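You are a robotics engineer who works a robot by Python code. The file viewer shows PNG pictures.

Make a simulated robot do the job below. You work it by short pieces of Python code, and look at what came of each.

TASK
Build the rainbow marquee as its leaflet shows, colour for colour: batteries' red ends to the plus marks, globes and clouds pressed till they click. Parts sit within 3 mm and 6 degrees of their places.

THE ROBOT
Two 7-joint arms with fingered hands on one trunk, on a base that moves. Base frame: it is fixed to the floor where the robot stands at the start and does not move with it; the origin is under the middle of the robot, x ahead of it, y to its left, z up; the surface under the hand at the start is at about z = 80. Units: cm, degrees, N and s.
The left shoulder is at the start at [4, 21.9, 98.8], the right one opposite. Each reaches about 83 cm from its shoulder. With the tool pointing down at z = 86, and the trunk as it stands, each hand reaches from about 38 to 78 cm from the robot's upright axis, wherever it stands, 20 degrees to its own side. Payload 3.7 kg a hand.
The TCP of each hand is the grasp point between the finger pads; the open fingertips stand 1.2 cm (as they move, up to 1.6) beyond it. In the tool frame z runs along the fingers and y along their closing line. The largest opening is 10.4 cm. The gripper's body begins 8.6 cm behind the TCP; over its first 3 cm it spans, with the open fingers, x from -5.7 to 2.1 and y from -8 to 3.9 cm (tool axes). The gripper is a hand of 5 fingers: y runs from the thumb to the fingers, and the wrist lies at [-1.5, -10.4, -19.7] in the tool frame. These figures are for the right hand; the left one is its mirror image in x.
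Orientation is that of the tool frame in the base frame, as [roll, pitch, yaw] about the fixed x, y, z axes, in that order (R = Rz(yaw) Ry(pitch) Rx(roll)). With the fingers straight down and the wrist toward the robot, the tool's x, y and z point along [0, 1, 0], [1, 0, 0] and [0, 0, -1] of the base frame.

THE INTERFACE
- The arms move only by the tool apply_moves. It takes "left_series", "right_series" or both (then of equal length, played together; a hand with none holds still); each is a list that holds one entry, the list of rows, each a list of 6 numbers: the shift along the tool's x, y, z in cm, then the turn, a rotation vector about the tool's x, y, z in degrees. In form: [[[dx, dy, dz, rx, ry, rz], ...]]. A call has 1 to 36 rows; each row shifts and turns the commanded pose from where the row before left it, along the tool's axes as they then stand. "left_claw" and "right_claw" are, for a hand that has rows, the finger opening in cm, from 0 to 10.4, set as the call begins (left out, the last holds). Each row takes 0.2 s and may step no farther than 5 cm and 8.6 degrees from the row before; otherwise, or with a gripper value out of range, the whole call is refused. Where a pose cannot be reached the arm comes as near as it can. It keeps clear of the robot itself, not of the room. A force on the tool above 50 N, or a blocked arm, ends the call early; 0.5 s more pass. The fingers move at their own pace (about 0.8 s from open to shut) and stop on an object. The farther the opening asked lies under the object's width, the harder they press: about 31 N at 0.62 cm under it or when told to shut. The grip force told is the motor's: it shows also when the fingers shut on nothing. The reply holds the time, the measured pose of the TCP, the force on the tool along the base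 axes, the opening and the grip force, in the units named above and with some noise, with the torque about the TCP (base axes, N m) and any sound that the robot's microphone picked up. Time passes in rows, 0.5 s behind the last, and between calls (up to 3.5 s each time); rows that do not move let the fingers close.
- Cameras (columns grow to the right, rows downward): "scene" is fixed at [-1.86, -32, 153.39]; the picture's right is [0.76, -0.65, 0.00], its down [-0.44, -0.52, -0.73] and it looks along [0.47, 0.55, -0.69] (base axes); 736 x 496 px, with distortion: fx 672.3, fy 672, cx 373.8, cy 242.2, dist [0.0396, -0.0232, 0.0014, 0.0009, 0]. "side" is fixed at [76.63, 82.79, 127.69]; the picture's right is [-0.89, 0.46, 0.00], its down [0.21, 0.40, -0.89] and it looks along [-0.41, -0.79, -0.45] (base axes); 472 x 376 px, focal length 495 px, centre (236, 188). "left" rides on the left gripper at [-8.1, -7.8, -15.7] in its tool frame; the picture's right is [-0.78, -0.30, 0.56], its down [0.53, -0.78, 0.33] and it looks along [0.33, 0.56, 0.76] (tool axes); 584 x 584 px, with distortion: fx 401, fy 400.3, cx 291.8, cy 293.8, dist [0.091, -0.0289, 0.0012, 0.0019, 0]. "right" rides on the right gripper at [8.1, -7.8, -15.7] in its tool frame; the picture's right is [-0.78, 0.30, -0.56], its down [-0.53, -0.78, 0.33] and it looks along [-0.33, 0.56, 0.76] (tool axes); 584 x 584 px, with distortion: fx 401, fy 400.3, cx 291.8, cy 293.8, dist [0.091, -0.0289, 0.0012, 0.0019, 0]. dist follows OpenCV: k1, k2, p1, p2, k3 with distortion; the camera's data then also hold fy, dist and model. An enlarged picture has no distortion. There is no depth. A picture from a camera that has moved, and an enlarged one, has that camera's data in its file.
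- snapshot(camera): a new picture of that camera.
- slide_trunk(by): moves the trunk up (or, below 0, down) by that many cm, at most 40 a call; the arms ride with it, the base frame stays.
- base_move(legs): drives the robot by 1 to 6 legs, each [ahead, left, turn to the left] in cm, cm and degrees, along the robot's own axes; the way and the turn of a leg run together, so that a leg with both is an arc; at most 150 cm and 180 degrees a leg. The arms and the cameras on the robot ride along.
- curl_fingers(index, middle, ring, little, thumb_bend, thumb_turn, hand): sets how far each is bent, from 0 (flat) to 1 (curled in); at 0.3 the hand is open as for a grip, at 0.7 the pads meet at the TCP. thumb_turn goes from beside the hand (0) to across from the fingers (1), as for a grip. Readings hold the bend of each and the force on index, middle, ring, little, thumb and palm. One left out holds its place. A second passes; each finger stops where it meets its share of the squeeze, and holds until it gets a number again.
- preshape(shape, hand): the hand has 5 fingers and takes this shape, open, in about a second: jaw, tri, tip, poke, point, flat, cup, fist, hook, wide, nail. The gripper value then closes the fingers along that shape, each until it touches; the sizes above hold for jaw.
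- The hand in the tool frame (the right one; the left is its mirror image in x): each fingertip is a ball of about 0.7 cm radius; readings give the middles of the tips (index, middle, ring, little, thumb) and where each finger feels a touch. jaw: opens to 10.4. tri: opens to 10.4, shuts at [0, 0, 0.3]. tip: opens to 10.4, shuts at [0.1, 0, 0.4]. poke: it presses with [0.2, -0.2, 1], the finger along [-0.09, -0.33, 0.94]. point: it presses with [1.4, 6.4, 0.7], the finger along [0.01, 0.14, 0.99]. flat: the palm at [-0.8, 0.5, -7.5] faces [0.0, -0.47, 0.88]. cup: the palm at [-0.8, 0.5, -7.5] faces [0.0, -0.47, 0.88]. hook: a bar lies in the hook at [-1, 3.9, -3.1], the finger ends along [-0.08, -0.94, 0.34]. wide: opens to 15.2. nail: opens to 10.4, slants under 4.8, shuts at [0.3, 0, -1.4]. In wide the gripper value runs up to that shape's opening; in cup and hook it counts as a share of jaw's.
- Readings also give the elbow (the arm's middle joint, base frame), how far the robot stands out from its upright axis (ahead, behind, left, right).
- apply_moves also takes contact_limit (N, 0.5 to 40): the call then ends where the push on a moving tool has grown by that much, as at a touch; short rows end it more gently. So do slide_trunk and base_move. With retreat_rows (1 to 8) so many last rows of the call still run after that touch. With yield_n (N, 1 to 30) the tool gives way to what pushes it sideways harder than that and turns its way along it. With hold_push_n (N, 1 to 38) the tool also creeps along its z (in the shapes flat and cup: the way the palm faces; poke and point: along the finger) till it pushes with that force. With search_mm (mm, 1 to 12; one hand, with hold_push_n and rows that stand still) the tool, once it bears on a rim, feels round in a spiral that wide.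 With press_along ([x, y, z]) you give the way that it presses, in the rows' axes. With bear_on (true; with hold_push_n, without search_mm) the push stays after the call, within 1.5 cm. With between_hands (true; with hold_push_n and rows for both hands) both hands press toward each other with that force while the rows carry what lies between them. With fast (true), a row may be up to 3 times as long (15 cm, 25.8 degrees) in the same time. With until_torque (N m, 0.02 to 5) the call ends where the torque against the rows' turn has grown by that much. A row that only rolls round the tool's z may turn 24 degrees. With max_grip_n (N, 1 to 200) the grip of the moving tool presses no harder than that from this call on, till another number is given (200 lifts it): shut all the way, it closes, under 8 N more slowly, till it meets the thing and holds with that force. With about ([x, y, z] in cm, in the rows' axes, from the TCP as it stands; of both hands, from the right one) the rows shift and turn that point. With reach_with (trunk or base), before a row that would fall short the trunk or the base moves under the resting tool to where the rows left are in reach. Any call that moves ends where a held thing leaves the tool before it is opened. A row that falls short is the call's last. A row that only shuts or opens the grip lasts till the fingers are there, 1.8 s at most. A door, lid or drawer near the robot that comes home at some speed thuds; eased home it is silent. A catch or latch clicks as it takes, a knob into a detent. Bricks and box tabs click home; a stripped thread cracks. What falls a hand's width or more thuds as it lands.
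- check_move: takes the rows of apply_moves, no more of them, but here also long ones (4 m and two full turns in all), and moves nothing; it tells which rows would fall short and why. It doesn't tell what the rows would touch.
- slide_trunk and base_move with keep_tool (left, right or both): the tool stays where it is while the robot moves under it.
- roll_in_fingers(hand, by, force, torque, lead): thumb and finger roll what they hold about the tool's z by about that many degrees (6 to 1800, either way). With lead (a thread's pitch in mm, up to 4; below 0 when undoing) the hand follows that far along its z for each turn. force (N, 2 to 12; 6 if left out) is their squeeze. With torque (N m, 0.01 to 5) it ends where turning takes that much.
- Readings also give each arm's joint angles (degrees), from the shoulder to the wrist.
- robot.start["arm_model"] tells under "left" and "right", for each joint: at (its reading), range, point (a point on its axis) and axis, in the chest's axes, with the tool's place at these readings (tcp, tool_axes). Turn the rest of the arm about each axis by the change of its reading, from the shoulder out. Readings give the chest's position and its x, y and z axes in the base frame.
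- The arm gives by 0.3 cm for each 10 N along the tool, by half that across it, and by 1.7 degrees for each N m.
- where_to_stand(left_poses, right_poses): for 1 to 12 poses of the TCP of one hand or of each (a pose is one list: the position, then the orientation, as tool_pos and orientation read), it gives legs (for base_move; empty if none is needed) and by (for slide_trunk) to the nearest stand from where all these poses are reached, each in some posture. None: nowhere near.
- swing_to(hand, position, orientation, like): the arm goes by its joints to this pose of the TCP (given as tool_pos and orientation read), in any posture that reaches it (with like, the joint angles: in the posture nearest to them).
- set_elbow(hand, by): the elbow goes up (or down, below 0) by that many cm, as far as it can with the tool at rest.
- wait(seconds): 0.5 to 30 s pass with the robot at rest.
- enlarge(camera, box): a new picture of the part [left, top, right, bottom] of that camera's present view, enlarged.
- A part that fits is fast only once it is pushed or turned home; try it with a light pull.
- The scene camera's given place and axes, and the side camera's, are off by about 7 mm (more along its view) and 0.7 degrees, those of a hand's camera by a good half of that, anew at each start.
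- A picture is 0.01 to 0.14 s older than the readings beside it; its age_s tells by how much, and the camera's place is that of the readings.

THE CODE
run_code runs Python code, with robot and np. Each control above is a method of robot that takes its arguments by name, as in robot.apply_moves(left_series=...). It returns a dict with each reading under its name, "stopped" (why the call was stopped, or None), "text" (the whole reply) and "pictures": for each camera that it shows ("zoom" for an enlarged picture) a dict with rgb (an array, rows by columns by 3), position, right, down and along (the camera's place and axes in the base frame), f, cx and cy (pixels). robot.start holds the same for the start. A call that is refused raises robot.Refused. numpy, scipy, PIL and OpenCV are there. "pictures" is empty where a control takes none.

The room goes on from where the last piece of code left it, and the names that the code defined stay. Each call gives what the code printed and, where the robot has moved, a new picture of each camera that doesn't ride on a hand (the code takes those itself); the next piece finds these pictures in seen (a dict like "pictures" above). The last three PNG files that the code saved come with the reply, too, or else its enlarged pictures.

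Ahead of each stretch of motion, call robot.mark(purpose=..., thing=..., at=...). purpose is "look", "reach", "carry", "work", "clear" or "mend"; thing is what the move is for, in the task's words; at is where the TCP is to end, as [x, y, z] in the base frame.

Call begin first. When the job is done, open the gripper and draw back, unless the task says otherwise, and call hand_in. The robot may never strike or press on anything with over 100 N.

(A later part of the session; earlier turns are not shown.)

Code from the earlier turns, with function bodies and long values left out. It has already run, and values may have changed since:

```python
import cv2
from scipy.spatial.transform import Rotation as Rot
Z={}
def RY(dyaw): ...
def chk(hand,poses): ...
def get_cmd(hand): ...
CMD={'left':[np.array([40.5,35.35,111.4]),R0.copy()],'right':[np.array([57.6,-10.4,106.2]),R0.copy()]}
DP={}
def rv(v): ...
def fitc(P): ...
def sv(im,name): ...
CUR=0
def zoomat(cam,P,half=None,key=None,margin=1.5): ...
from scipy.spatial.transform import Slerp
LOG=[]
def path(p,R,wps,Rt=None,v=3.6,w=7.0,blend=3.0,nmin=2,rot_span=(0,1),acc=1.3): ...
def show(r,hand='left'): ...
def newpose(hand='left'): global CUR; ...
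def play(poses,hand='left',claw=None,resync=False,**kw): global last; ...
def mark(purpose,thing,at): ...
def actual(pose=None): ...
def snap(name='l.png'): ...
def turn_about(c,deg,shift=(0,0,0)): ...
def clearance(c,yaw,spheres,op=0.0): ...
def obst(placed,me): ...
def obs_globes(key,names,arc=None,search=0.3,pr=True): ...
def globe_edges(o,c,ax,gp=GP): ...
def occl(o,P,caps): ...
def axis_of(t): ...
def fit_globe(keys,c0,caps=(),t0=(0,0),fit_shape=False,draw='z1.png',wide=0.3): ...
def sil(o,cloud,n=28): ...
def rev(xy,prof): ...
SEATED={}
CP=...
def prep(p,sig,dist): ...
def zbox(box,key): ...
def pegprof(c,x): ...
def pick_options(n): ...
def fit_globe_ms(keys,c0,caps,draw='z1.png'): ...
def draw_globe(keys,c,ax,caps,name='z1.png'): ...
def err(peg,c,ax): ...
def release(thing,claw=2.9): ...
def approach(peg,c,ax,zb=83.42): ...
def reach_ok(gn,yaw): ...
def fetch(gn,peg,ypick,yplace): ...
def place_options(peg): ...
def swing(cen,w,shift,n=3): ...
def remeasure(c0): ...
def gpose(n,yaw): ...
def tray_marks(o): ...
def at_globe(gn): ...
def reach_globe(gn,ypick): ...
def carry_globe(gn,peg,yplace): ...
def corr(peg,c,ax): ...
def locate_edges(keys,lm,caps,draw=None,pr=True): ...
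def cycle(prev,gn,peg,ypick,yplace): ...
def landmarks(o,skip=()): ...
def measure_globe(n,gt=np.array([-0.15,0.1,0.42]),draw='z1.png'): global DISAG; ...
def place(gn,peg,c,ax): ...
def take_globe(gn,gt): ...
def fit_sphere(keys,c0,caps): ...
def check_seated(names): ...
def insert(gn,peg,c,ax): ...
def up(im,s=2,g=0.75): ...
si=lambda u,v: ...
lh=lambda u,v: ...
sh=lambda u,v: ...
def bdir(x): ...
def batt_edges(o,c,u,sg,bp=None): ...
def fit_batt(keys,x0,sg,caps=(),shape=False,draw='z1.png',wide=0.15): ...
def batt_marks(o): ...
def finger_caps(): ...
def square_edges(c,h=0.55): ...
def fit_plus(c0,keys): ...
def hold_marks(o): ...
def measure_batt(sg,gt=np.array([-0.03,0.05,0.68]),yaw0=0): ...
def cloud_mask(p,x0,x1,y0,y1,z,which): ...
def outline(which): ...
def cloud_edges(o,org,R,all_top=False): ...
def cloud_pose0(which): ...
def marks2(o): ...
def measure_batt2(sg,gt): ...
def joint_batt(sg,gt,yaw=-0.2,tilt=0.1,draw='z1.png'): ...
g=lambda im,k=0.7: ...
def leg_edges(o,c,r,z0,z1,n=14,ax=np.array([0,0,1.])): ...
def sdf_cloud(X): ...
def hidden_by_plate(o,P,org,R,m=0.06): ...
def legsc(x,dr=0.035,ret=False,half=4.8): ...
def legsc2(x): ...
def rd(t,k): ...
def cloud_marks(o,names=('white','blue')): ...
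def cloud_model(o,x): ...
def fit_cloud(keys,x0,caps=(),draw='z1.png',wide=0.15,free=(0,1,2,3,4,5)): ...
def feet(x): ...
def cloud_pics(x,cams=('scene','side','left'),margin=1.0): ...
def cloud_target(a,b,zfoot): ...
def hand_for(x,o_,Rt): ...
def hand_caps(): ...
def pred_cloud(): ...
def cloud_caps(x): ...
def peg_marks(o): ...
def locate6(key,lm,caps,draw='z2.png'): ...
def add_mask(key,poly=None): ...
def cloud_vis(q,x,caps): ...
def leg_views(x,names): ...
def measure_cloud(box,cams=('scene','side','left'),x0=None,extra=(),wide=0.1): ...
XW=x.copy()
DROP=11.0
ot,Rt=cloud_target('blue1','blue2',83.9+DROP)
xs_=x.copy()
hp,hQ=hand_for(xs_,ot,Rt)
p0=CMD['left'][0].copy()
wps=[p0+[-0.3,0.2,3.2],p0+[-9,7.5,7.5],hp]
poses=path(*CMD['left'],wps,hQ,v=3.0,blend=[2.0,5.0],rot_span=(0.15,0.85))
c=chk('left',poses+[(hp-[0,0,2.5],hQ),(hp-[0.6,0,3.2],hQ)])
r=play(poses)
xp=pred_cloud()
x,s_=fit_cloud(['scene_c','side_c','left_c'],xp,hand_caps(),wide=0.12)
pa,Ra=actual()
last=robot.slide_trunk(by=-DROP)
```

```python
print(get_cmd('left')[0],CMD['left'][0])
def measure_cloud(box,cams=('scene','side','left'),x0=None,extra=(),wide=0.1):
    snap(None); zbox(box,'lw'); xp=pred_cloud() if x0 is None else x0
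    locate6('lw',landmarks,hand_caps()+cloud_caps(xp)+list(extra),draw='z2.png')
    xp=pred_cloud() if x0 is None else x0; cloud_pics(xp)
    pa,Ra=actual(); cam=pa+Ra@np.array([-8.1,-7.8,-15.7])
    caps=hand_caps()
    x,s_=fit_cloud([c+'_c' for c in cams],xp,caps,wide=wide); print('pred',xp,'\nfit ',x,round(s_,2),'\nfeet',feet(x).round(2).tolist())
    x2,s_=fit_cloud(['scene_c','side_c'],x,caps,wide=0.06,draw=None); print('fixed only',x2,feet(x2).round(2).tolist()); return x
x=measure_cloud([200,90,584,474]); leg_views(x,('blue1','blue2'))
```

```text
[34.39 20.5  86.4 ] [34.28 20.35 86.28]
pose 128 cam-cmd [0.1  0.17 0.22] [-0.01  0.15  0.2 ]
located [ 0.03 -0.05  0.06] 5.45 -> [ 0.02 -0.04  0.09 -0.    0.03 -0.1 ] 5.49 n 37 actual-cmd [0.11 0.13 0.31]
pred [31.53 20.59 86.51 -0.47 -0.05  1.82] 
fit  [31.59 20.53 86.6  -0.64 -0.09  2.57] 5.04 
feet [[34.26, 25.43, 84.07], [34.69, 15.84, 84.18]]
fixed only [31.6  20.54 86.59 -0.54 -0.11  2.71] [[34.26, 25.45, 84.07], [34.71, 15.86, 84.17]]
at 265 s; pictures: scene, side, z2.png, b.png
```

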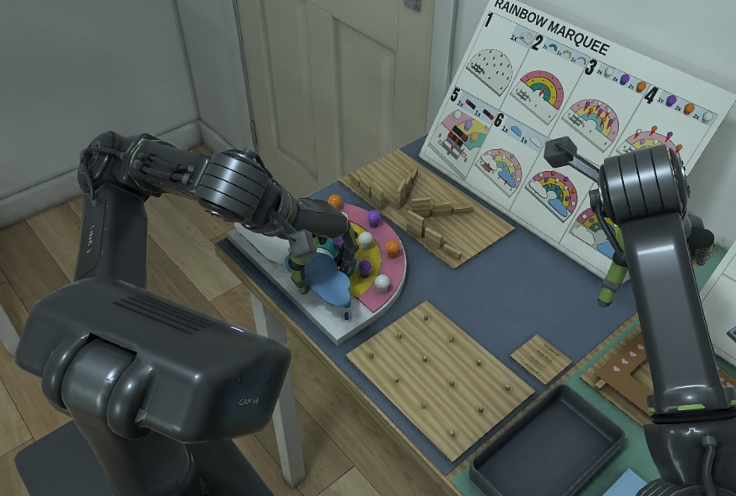

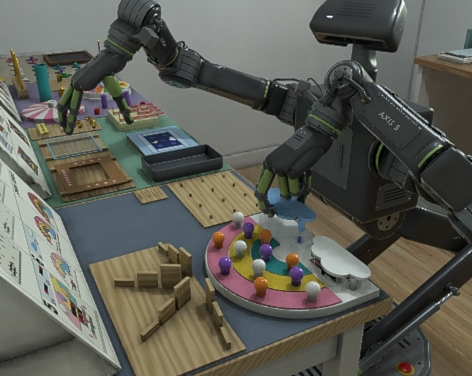

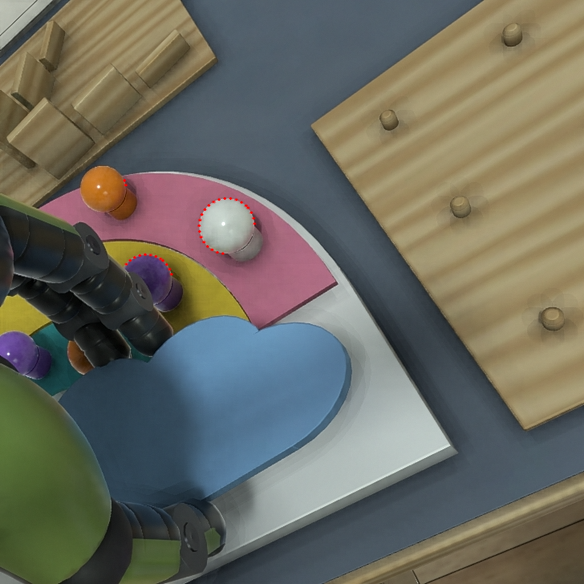

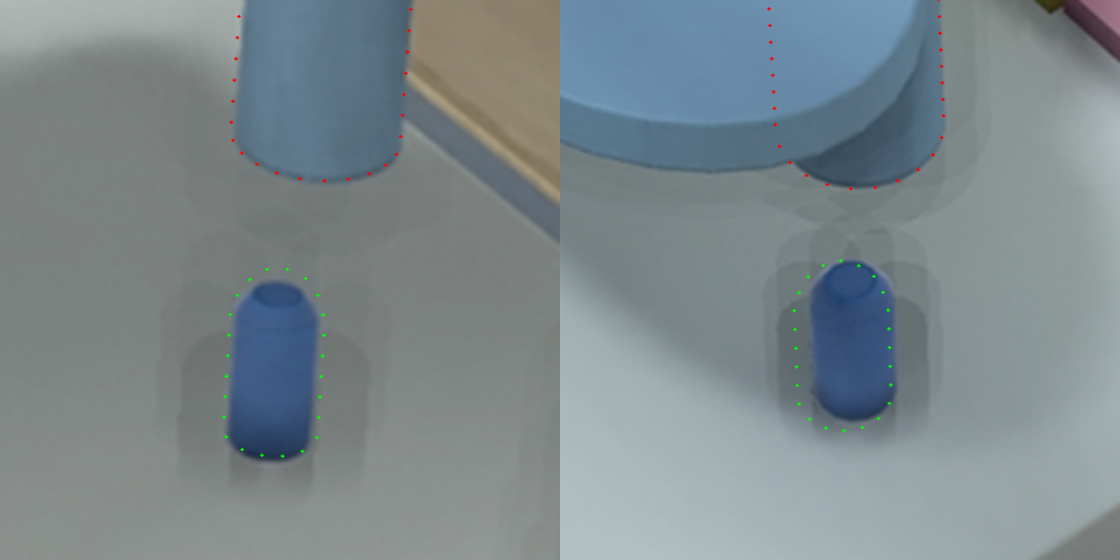

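```python
CP['blue2']=CP['blue2']+[0.06,-0.03,0]; CP['blue1']=CP['blue1']+[0.03,0.02,0]
pa,Ra=actual(); REL=(Ra.T@(x[:3]-pa),Ra.T@rv(x[3:6]))
ot,Rt=cloud_target('blue1','blue2',83.1)
hp,hQ=hand_for(x,ot,Rt); print(hp-CMD['left'][0],Rot.from_matrix(hQ@CMD['left'][1].T).as_rotvec(degrees=True))
mark('carry','blue cloud',hp)
p,Q=CMD['left']; sl=Slerp([0,1],Rot.from_matrix([Q,hQ]))
poses=[(p+(hp-p)*[0.5,0.5,0.25],sl(0.5).as_matrix()),(p+(hp-p)*[1,1,0.55],hQ),(p+(hp-p)*[1,1,0.82],hQ),(hp,hQ)]
c=chk('left',poses+[(hp-[0,0,2.4],hQ)]); print(c['text'][:200]); assert 'every row is in reach' in c['text']
r=play(poses,contact_limit=2.5)
x=measure_cloud([200,90,584,474]); leg_views(x,('blue1','blue2'))
```

```text
[-0.04 -0.14 -1.02] [ 0.64  0.09 -2.63]
every row is in reach
left fingertips at the last pose, as now bent (base frame): [[37.1, 19.3, 82.5], [37.4, 21.1, 82.5], [33.9, 22.8, 89.5], [33.9, 24.0, 90.0], [30.8, 20.4, 82.7]]
t 266.1 stop None | cmd [34.24 20.21 85.26] meas [34.35, 20.34, 85.31] [-179.8, -0.5, 87.9] F [0.4, 0.3, 0.5] w 4.63 grip 14.1
    ["left joints allow a turn about the tool's z of: [230.0, -130.0]"]
pose 129 cam-cmd [0.05 0.04 0.15] [-0.15  0.09  0.38]
located [0.02 0.15 0.02] 5.52 -> [ 0.08  0.18 -0.04  0.02  0.04 -0.12] 5.56 n 37 actual-cmd [0.13 0.22 0.11]
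pred [31.57 20.6  85.38 -0.12 -0.06  0.1 ] 
fit  [31.56 20.64 85.41 -0.02  0.   -0.27] 5.0 
feet [[34.46, 25.43, 82.93], [34.41, 15.83, 82.93]]
fixed only [31.57 20.66 85.41  0.06  0.02 -0.18] [[34.46, 25.45, 82.93], [34.43, 15.85, 82.92]]
at 266 s; pictures: scene, side, z2.png, b.png
```

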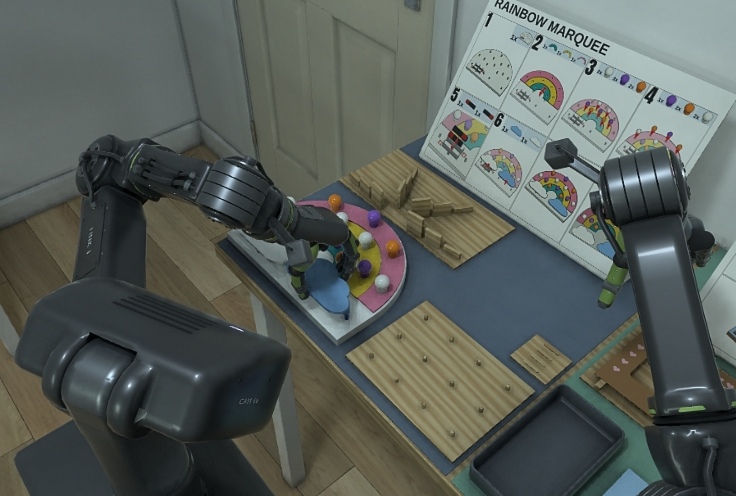

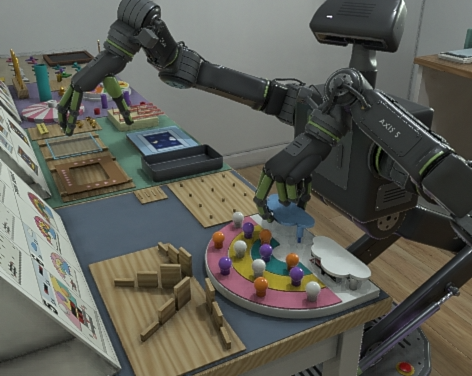

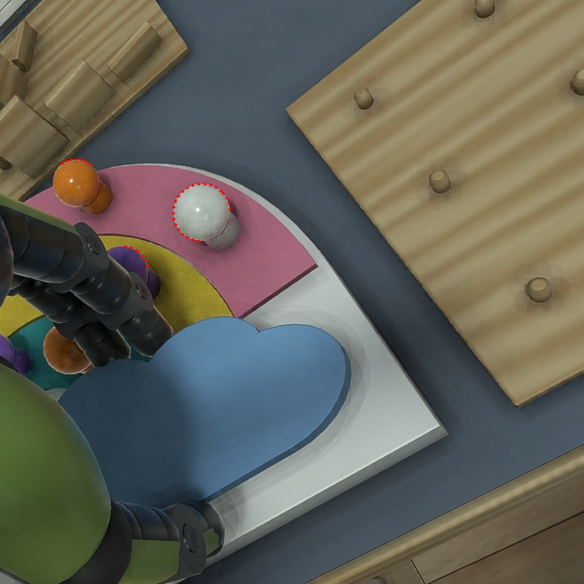

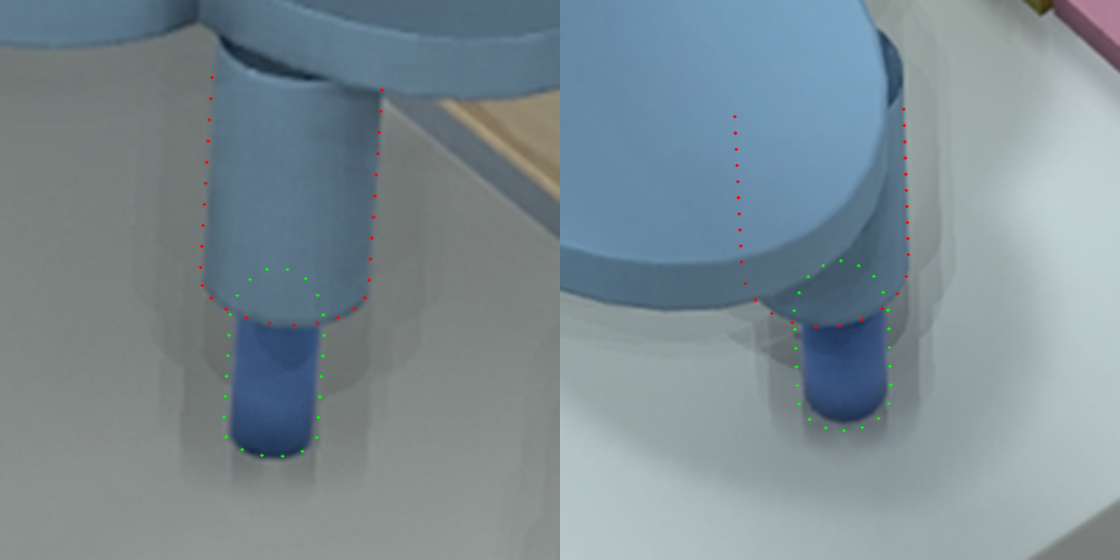

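```python
pa,Ra=actual(); REL=(Ra.T@(x[:3]-pa),Ra.T@rv(x[3:6]))
p,Q=CMD['left']; p=p.copy(); d=np.array([0.0,-0.13,0])
mark('carry','blue cloud',p+d+[0,0,-1.2])
r=play([(p+d,Q)]+[(p+d+[0,0,-z],Q) for z in np.arange(0.2,1.21,0.2)],contact_limit=4); print(r['left_finger forces'])
x=measure_cloud([200,90,584,474]); leg_views(x,('blue1','blue2'))
```

```text
t 267.6 stop stopped in row 5 (left hand): the force on the tool changed by as much as was asked; the commanded pose now lies on the row's line, as far along as the tool got | cmd [34.34 20.23 85.2 ] meas [34.23, 20.11, 85.0] [-179.8, -0.5, 87.9] F [-0.7, 1.2, 2.0] w 4.64 grip 13.5
    ["left joints allow a turn about the tool's z of: [230.0, -130.0]", "stopped in row 5 (left hand): the force on the tool changed by as much as was asked; the commanded pose now lies on the row's line, as far along as the tool got"]
[7.0, 6.0, 0.0, 0.1, 13.7, 0.0]
pose 130 cam-cmd [ 0.05 -0.01 -0.01] [-0.07 -0.13  0.28]
located [-0.08 -0.09 -0.05] 5.64 -> [-0.09 -0.09 -0.02 -0.02  0.07 -0.09] 5.66 n 35 actual-cmd [-0.04 -0.1  -0.04]
pred [31.49 20.34 85.2  -0.05 -0.06 -0.24] 
fit  [31.5  20.49 85.24 -0.27  0.   -1.58] 5.14 
feet [[34.51, 25.2, 82.73], [34.25, 15.6, 82.78]]
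fixed only [31.51 20.51 85.24 -0.14  0.03 -1.5 ] [[34.52, 25.22, 82.74], [34.27, 15.63, 82.77]]
at 268 s; pictures: scene, side, z2.png, b.png
```

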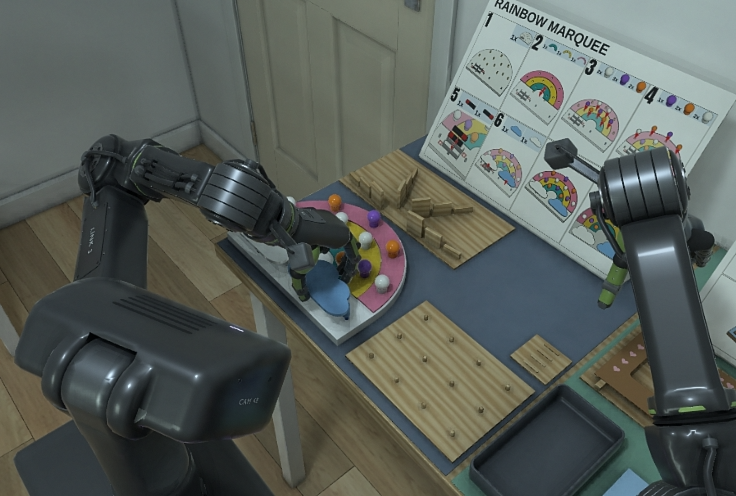

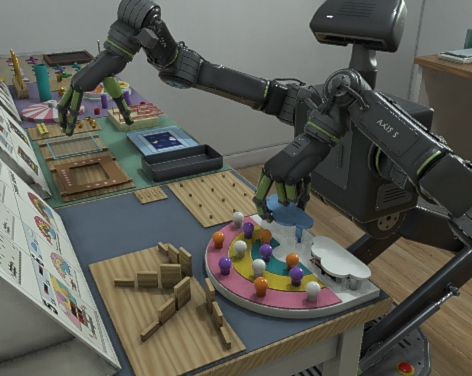

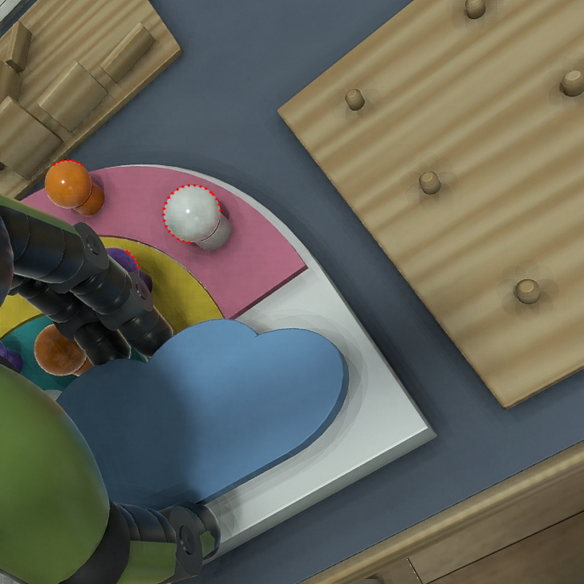

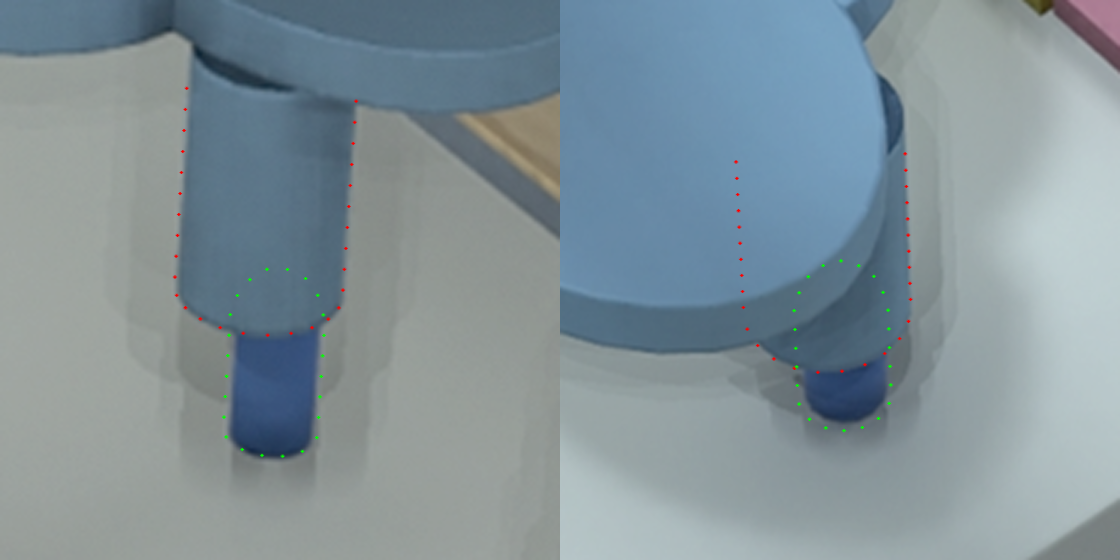

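```python
pa,Ra=actual(); REL=(Ra.T@(x[:3]-pa),Ra.T@rv(x[3:6]))
f=feet(x); c=f.mean(0); tgt=(CP['blue1']+CP['blue2'])/2
dyaw=np.degrees(np.arctan2(-(CP['blue1'][0]-CP['blue2'][0]),9.6))-x[5]; sh=np.r_[(tgt-c)[:2],0.04]; print(dyaw,sh)
p,Q=CMD['left']; p=p.copy(); hp,hQ=turn_about(c-(pa-p),dyaw,sh)
mark('mend','blue cloud',hp)
sl=Slerp([0,1],Rot.from_matrix([Q,hQ]))
r=play([(p+(hp-p)*0.5,sl(0.5).as_matrix()),(hp,hQ)]); print(r['left_finger forces'])
x=measure_cloud([200,90,584,474]); leg_views(x,('blue1','blue2'))
```

```text
1.5258994124701026 [0.05 0.11 0.04]
t 268.3 stop None | cmd [34.4  20.34 85.24] meas [34.33, 20.22, 85.23] [-179.6, -0.4, 88.9] F [0.3, -0.1, -0.7] w 4.64 grip 13.8
    ["left joints allow a turn about the tool's z of: [230.0, -130.0]"]
[7.6, 5.7, 0.1, 0.0, 13.7, 0.0]
pose 131 cam-cmd [-0.1  -0.21 -0.  ] [-0.06  0.08 -0.35]
located [ 0.01  0.18 -0.03] 5.62 -> [ 0.04  0.19 -0.04 -0.02  0.07 -0.08] 5.65 n 38 actual-cmd [-0.06 -0.02 -0.04]
pred [31.54 20.64 85.28 -0.27  0.22 -0.67] 
fit  [31.53 20.51 85.23 -0.2   0.05  0.32] 5.38 
feet [[34.38, 25.32, 82.73], [34.43, 15.72, 82.76]]
fixed only [31.54 20.52 85.23 -0.15  0.06  0.37] [[34.38, 25.34, 82.73], [34.45, 15.74, 82.76]]
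at 268 s; pictures: scene, side, z2.png, b.png
```

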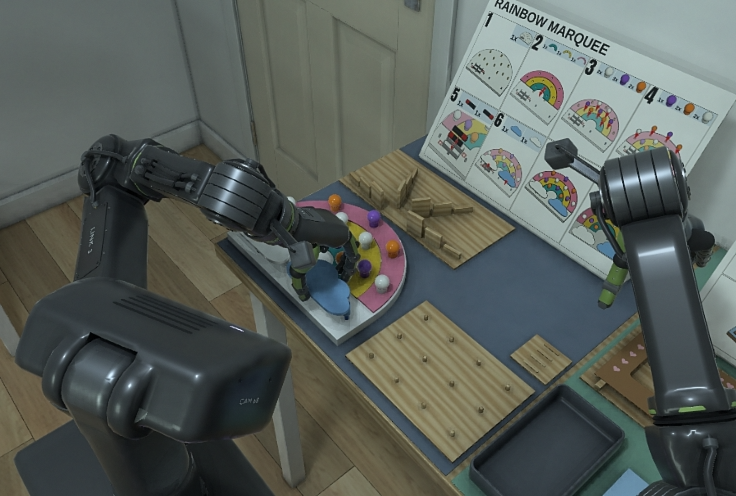

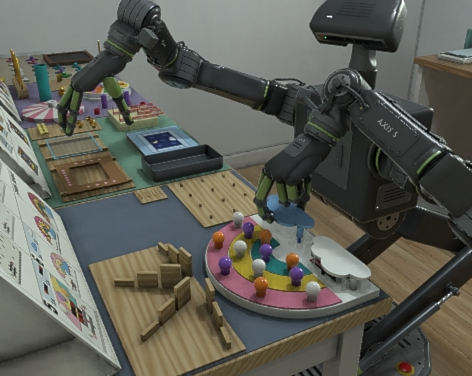

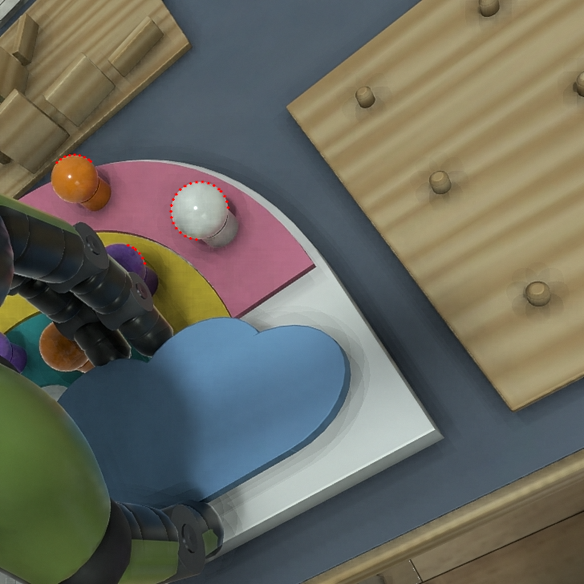

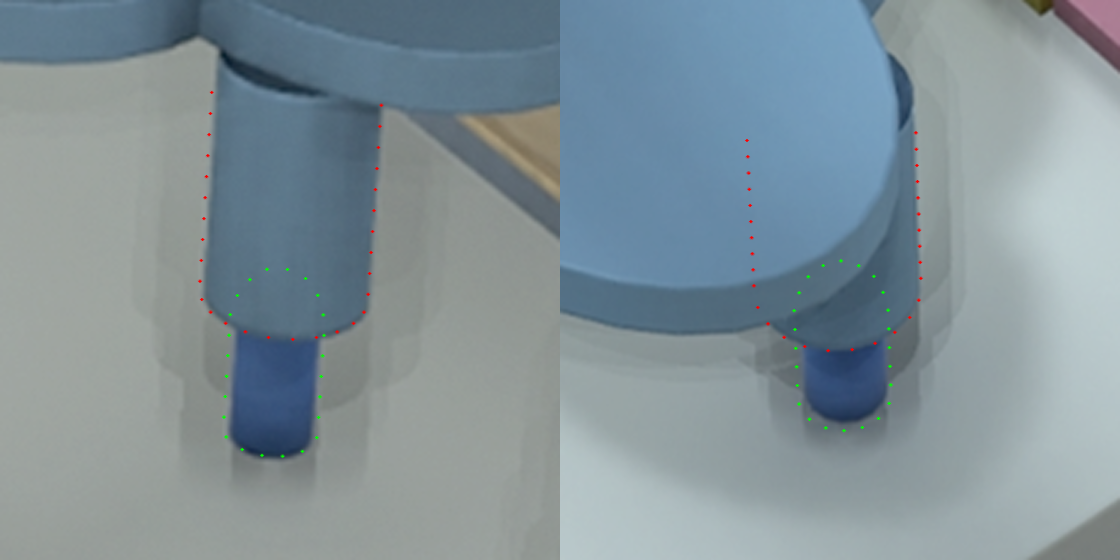

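```python
pa,Ra=actual(); REL=(Ra.T@(x[:3]-pa),Ra.T@rv(x[3:6]))
p,Q=CMD['left']; p=p.copy(); d=np.array([0.03,0.02,0])
mark('carry','blue cloud',p+d+[0,0,-1.05])
r=play([(p+d+[0,0,-z],Q) for z in np.arange(0.175,1.06,0.175)],contact_limit=4); print(r['left_finger forces'])
x=measure_cloud([200,90,584,474]); leg_views(x,('blue1','blue2'))
```

```text
t 269.8 stop None | cmd [34.43 20.36 84.19] meas [34.4, 20.41, 84.24] [-179.8, -0.5, 89.0] F [-1.2, -0.1, -0.1] w 4.64 grip 14.7
    ["left joints allow a turn about the tool's z of: [230.0, -130.0]"]
[7.6, 5.5, 0.0, 0.0, 13.9, 0.0]
pose 132 cam-cmd [0.03 0.08 0.1 ] [-0.13  0.06 -0.33]
located [-0.01 -0.03  0.02] 5.46 -> [-0.02 -0.01  0.05  0.01  0.04 -0.13] 5.5 n 41 actual-cmd [0.01 0.07 0.15]
pred [31.63 20.62 84.37 -0.25  0.    0.27] 
fit  [31.62 20.61 84.38 -1.65  0.26  0.39] 5.39 
feet [[34.45, 25.35, 81.75], [34.52, 15.76, 82.03]]
fixed only [31.63 20.62 84.37 -1.52  0.13  0.48] [[34.46, 25.38, 81.76], [34.54, 15.78, 82.01]]
at 270 s; pictures: scene, side, z2.png, b.png
```

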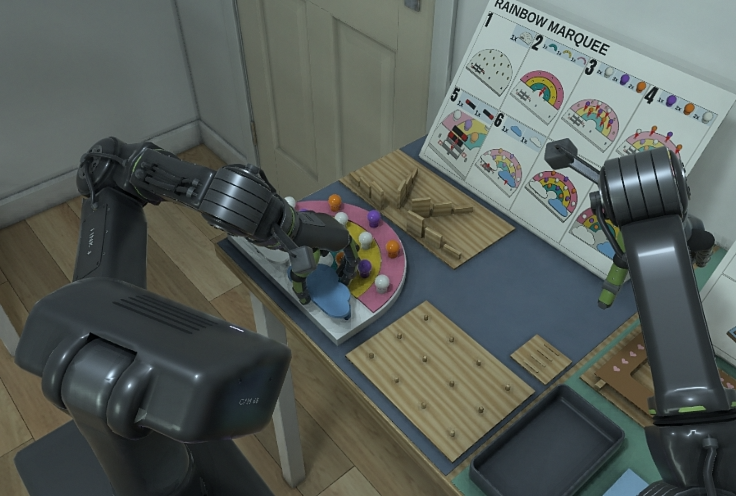

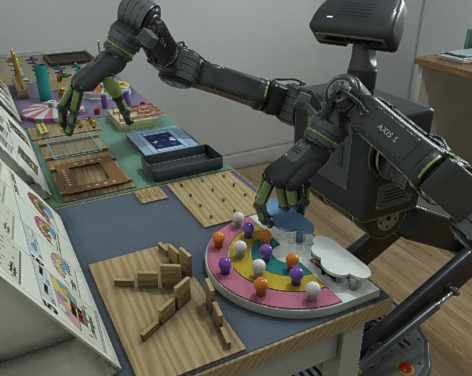

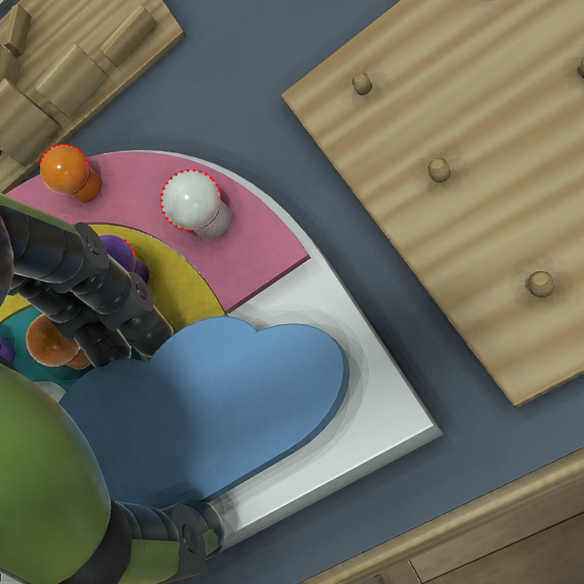

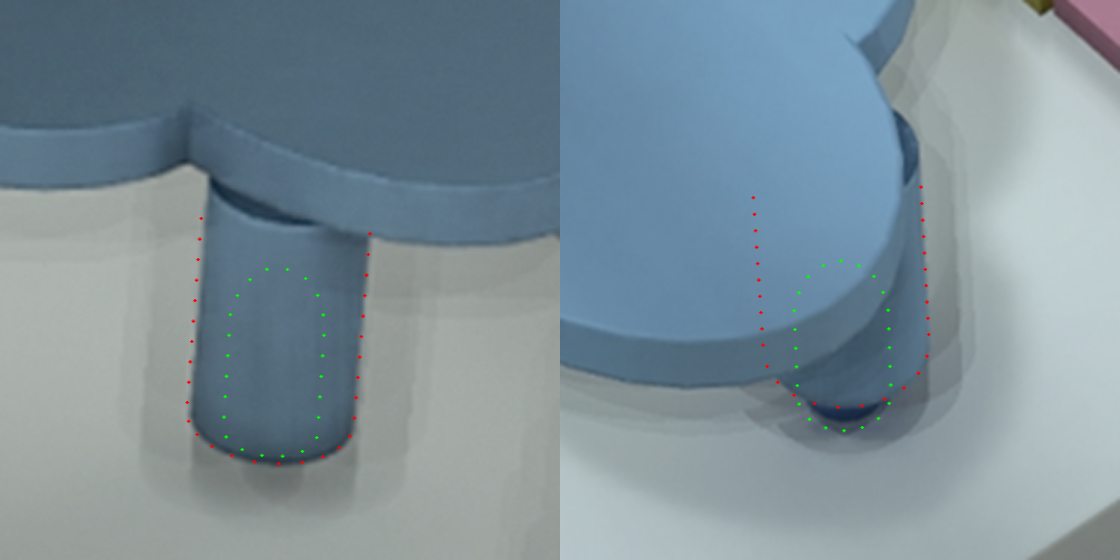

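```python
p,Q=CMD['left']; p=p.copy(); d=np.array([-0.06,-0.04,0]); Q2=rv([1.2,0,0])@Q; Q1=rv([0.6,0,0])@Q
mark('work','blue cloud',p+d+[0,0,-0.8])
zs=np.arange(0.15,0.91,0.15)
r=play([(p+d+[0,0,-z],Q1 if i==0 else Q2) for i,z in enumerate(zs)],contact_limit=12); print(r['left_finger forces'],np.array(r['left_fingertips'])[[0,1,4]],r['left_touch'])
x=measure_cloud([200,90,584,474],x0=np.r_[31.57,20.55,84.12,-0.3,0,0.2]); leg_views(x,('blue1','blue2'))
```

```text
t 271.5 stop None | cmd [34.37 20.32 83.29] meas [34.04, 20.21, 83.06] [-179.5, -1.6, 89.2] F [-2.6, -2.4, -2.0] w 4.31 grip 13.9
    ["left joints allow a turn about the tool's z of: [230.0, -130.0]", 'heard: snap']
[5.9, 4.0, 0.0, 0.0, 11.3, 0.1] [[-0.97  2.61  0.37]
 [ 0.89  2.8   0.29]
 [-0.1  -2.96  0.18]] [[-0.92, 2.49, -0.43], [0.99, 2.89, -0.42], None, None, [-0.09, -2.68, -0.43]]
pose 133 cam-cmd [-0.1  -0.03 -0.08] [-0.12  0.29  0.06]
located [-0.08  0.01 -0.03] 5.47 -> [-0.1   0.03 -0.01 -0.07 -0.01 -0.15] 5.53 n 41 actual-cmd [-0.19 -0.   -0.08]
pred [31.57 20.55 84.12 -0.3   0.    0.2 ] 
fit  [31.61 20.51 84.08  0.15  0.02  0.91] 4.89 
feet [[34.41, 25.36, 81.61], [34.56, 15.76, 81.59]]
fixed only [31.62 20.5  84.08  0.09 -0.08  1.02] [[34.41, 25.35, 81.61], [34.58, 15.76, 81.6]]
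at 271 s; pictures: scene, side, z2.png, b.png
```

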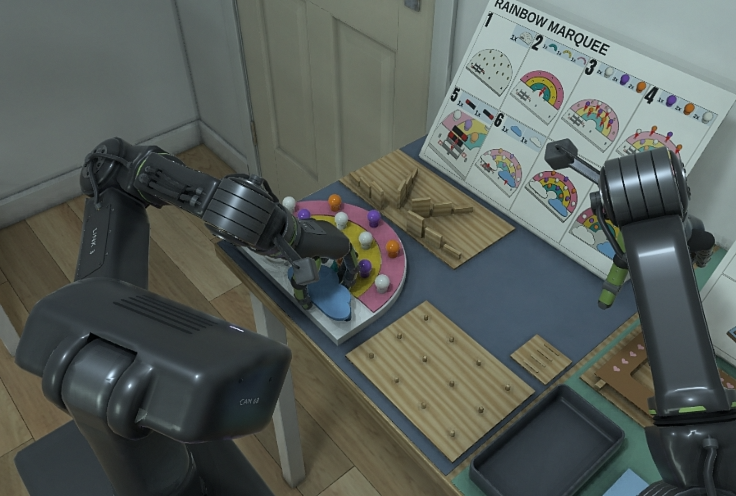

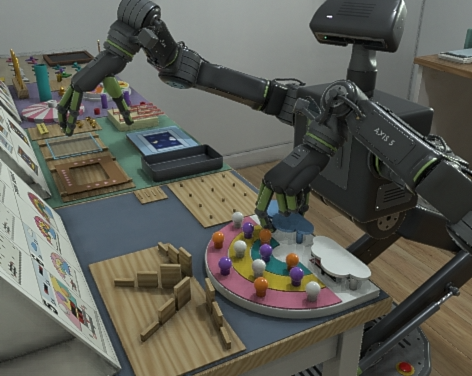

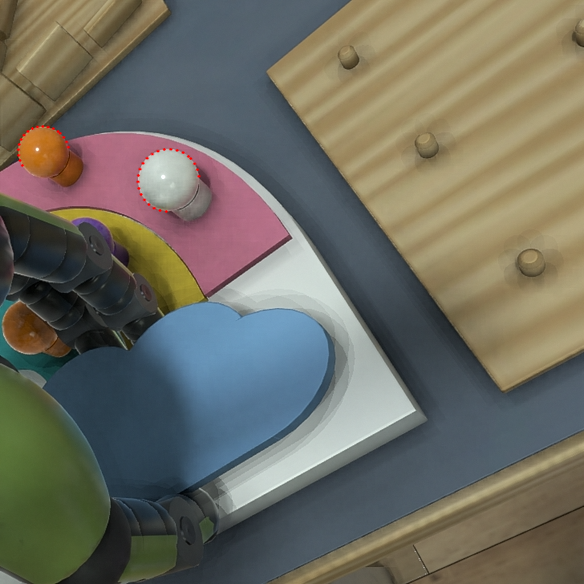

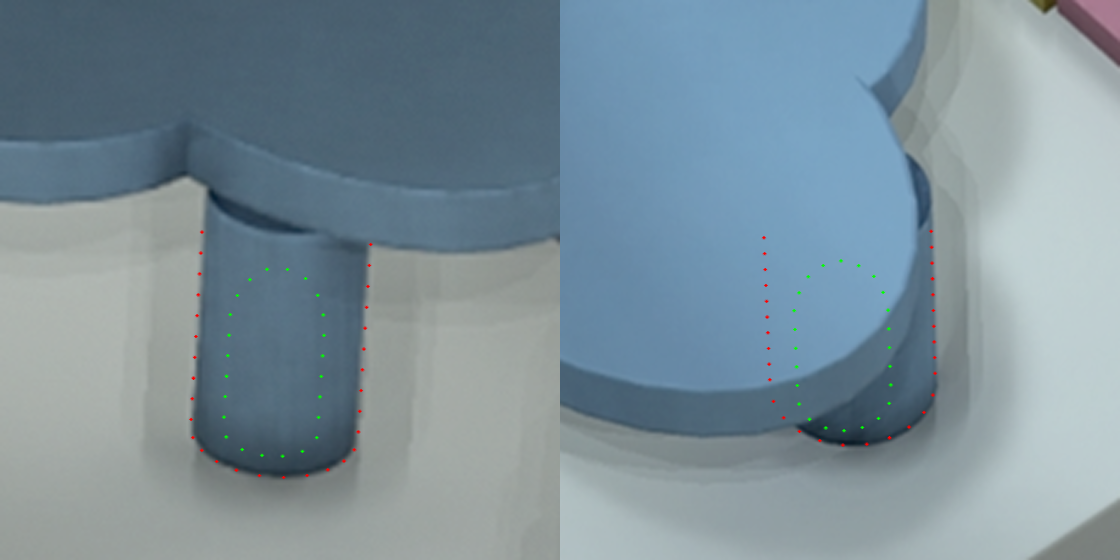

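```python
XB=x.copy()
p0,Q0=CMD['left']; p0=p0.copy()
pre=[(p0+[-0.05,0,0.1],Q0),(p0+[-0.05,0,0.5],Q0),(p0+[-0.05,0,1.2],Q0),(p0+[-0.05,0,2.2],Q0),(p0+[-0.05,0,3.4],Q0)]
end=np.array([35.,40.,97.])
post=path(pre[-1][0],Q0,[np.r_[p0[:2],91.0],end],RY(0),v=3.2,blend=[3.0])
c=chk('left',pre+post); print(len(post),c['text'][:400]); print(np.round([p for p,_ in post],1))
assert 'every row is in reach' in c['text']
mark('clear','blue cloud',end)
r=play(pre,claw=5.9); assert r['left_width']>5.4
r=play(post,claw=9.0)
snap('a.png')
```

```text
10 every row is in reach
left fingertips at the last pose, as now bent (base frame): [[37.6, 39.0, 96.6], [37.8, 40.9, 96.7], [34.5, 42.6, 103.5], [34.4, 43.8, 104.0], [31.9, 40.0, 96.8]]
[[34.3 20.3 87.6]
 [34.4 20.6 89.7]
 [34.4 22.8 91.7]
 [34.5 25.7 92.7]
 [34.6 28.7 93.6]
 [34.7 31.7 94.5]
 [34.8 34.6 95.4]
 [34.9 37.6 96.3]
 [35.  39.4 96.8]
 [35.  40.  97. ]]
t 273.0 stop None | cmd [34.32 20.32 86.69] meas [34.16, 20.49, 86.54] [-179.7, -1.7, 89.4] F [-0.8, 0.1, 0.0] w 5.94 grip 0.0
    ["left joints allow a turn about the tool's z of: [220.0, -130.0]"]
t 275.4 stop None | cmd [35. 40. 97.] meas [35.25, 40.05, 97.07] [180.0, 0.1, 89.8] F [-0.7, -0.4, 0.1] w 8.91 grip 0.0
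    ["left joints allow a turn about the tool's z of: [80.0, -50.0]"]
pose 135 cam-cmd [0.16 0.09 0.11] [ 0.04 -0.09 -0.18]
at 275 s; pictures: scene, side, a.png
```

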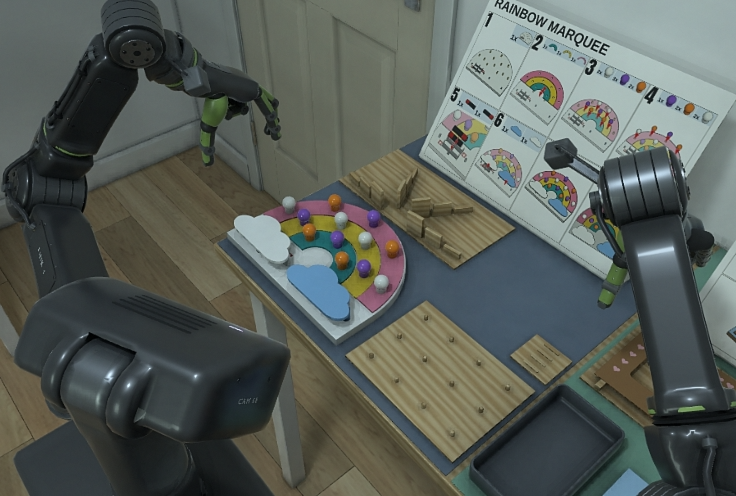

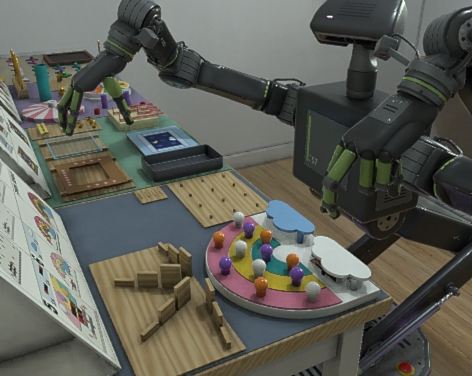

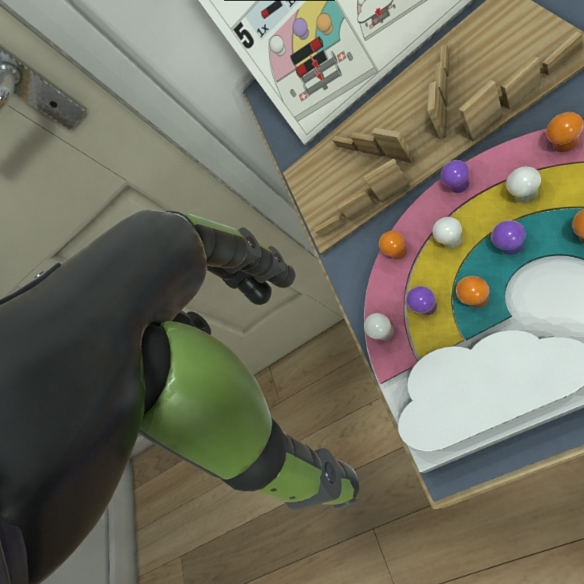

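```python
for nm,x0 in (('white',XW),('blue',XB)):
    cloud_pics(x0,cams=('scene','side')); xx,s_=fit_cloud(['scene_c','side_c'],x0,(),wide=0.06,draw=None); print(nm,xx,round(s_,2),feet(xx).round(2).tolist())
check_seated(list(SEATED.keys()))
M=np.array([[30,12,82],[30,43,82],[52,27,84],[45,40,84],[45,14,84.]])
a=zoomat('scene',M,margin=2,key='sc_fin'); b=zoomat('side',M,margin=2,key='si_fin')
sv(g(a['rgb'],0.85),'a.png'); sv(cv2.resize(g(b['rgb'],0.85),None,fx=1.8,fy=1.8,interpolation=cv2.INTER_CUBIC),'b.png')
sv(Z['sc_lf']['rgb'],'c.png')
```

```text
white [31.54 34.64 84.12  0.05  0.24 -0.03] 6.11 [[34.41, 39.44, 81.63], [34.4, 29.84, 81.62]]
blue [31.51 20.61 84.1   0.03  0.08  0.57] 6.23 [[34.34, 25.44, 81.62], [34.43, 15.84, 81.62]]
T2 [-0.02  0.1   0.01]
T1 [-0.    0.11 -0.01]
Y1 [-0.01  0.1   0.01]
T3 [-0.   0.1 -0. ]
Y2 [-0.    0.1   0.01]
Y3 [-0.    0.09  0.  ]
Y4 [-0.01  0.09  0.  ]
P3 [-0.02  0.1   0.01]
P1 [-0.02  0.08  0.01]
P2 [-0.01  0.08  0.01]
P4 [ 0.03  0.11 -0.03]
P5 [-0.03  0.1   0.  ]
at 275 s; pictures: a.png, b.png, c.png
```

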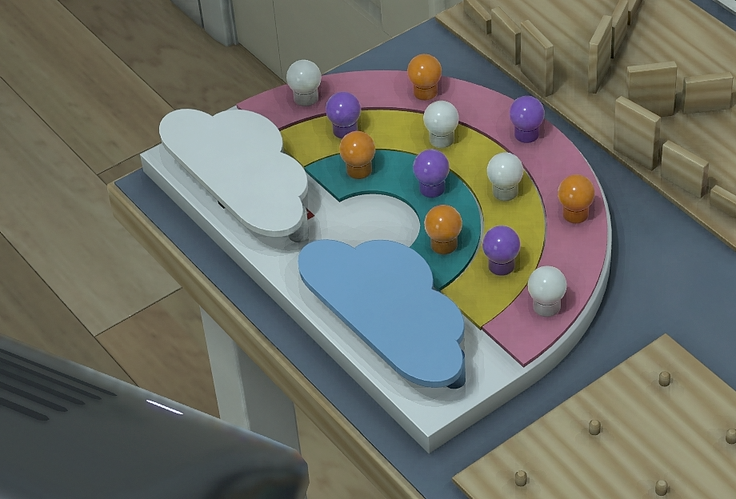

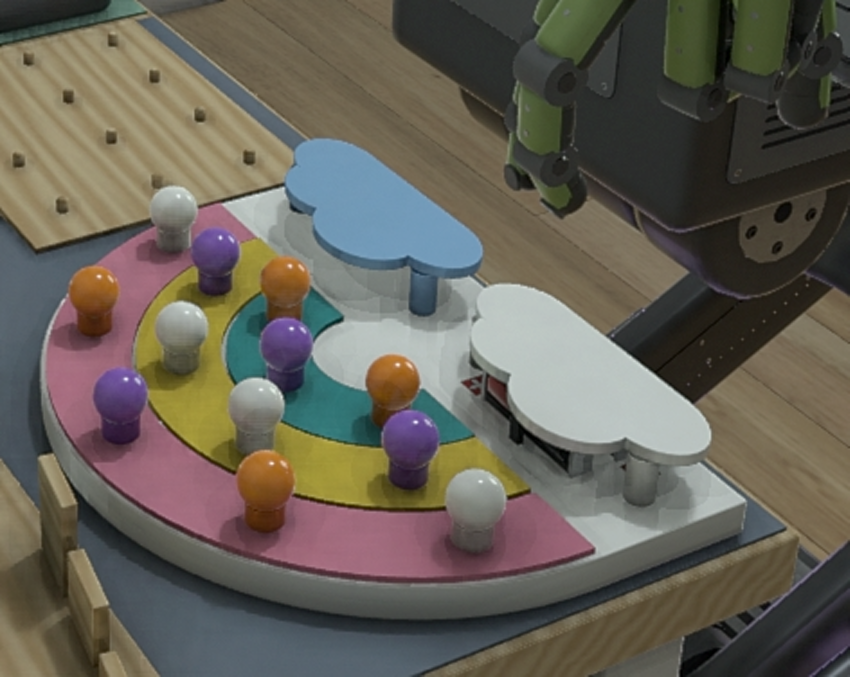

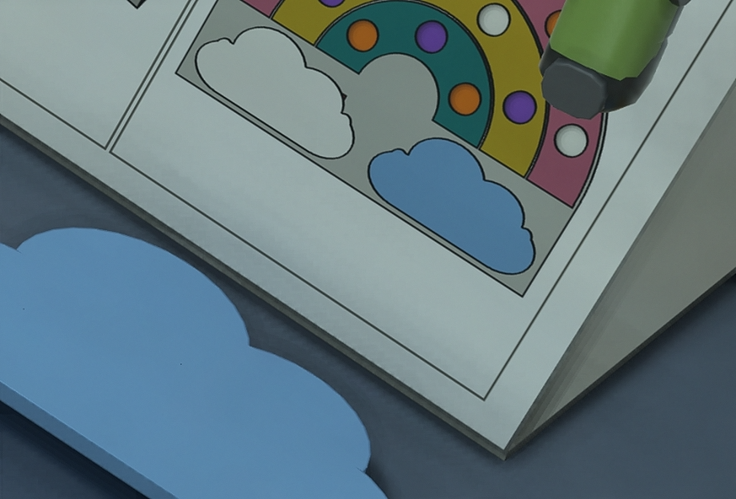

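Request:
hand_in()

```text
Handed in.
```

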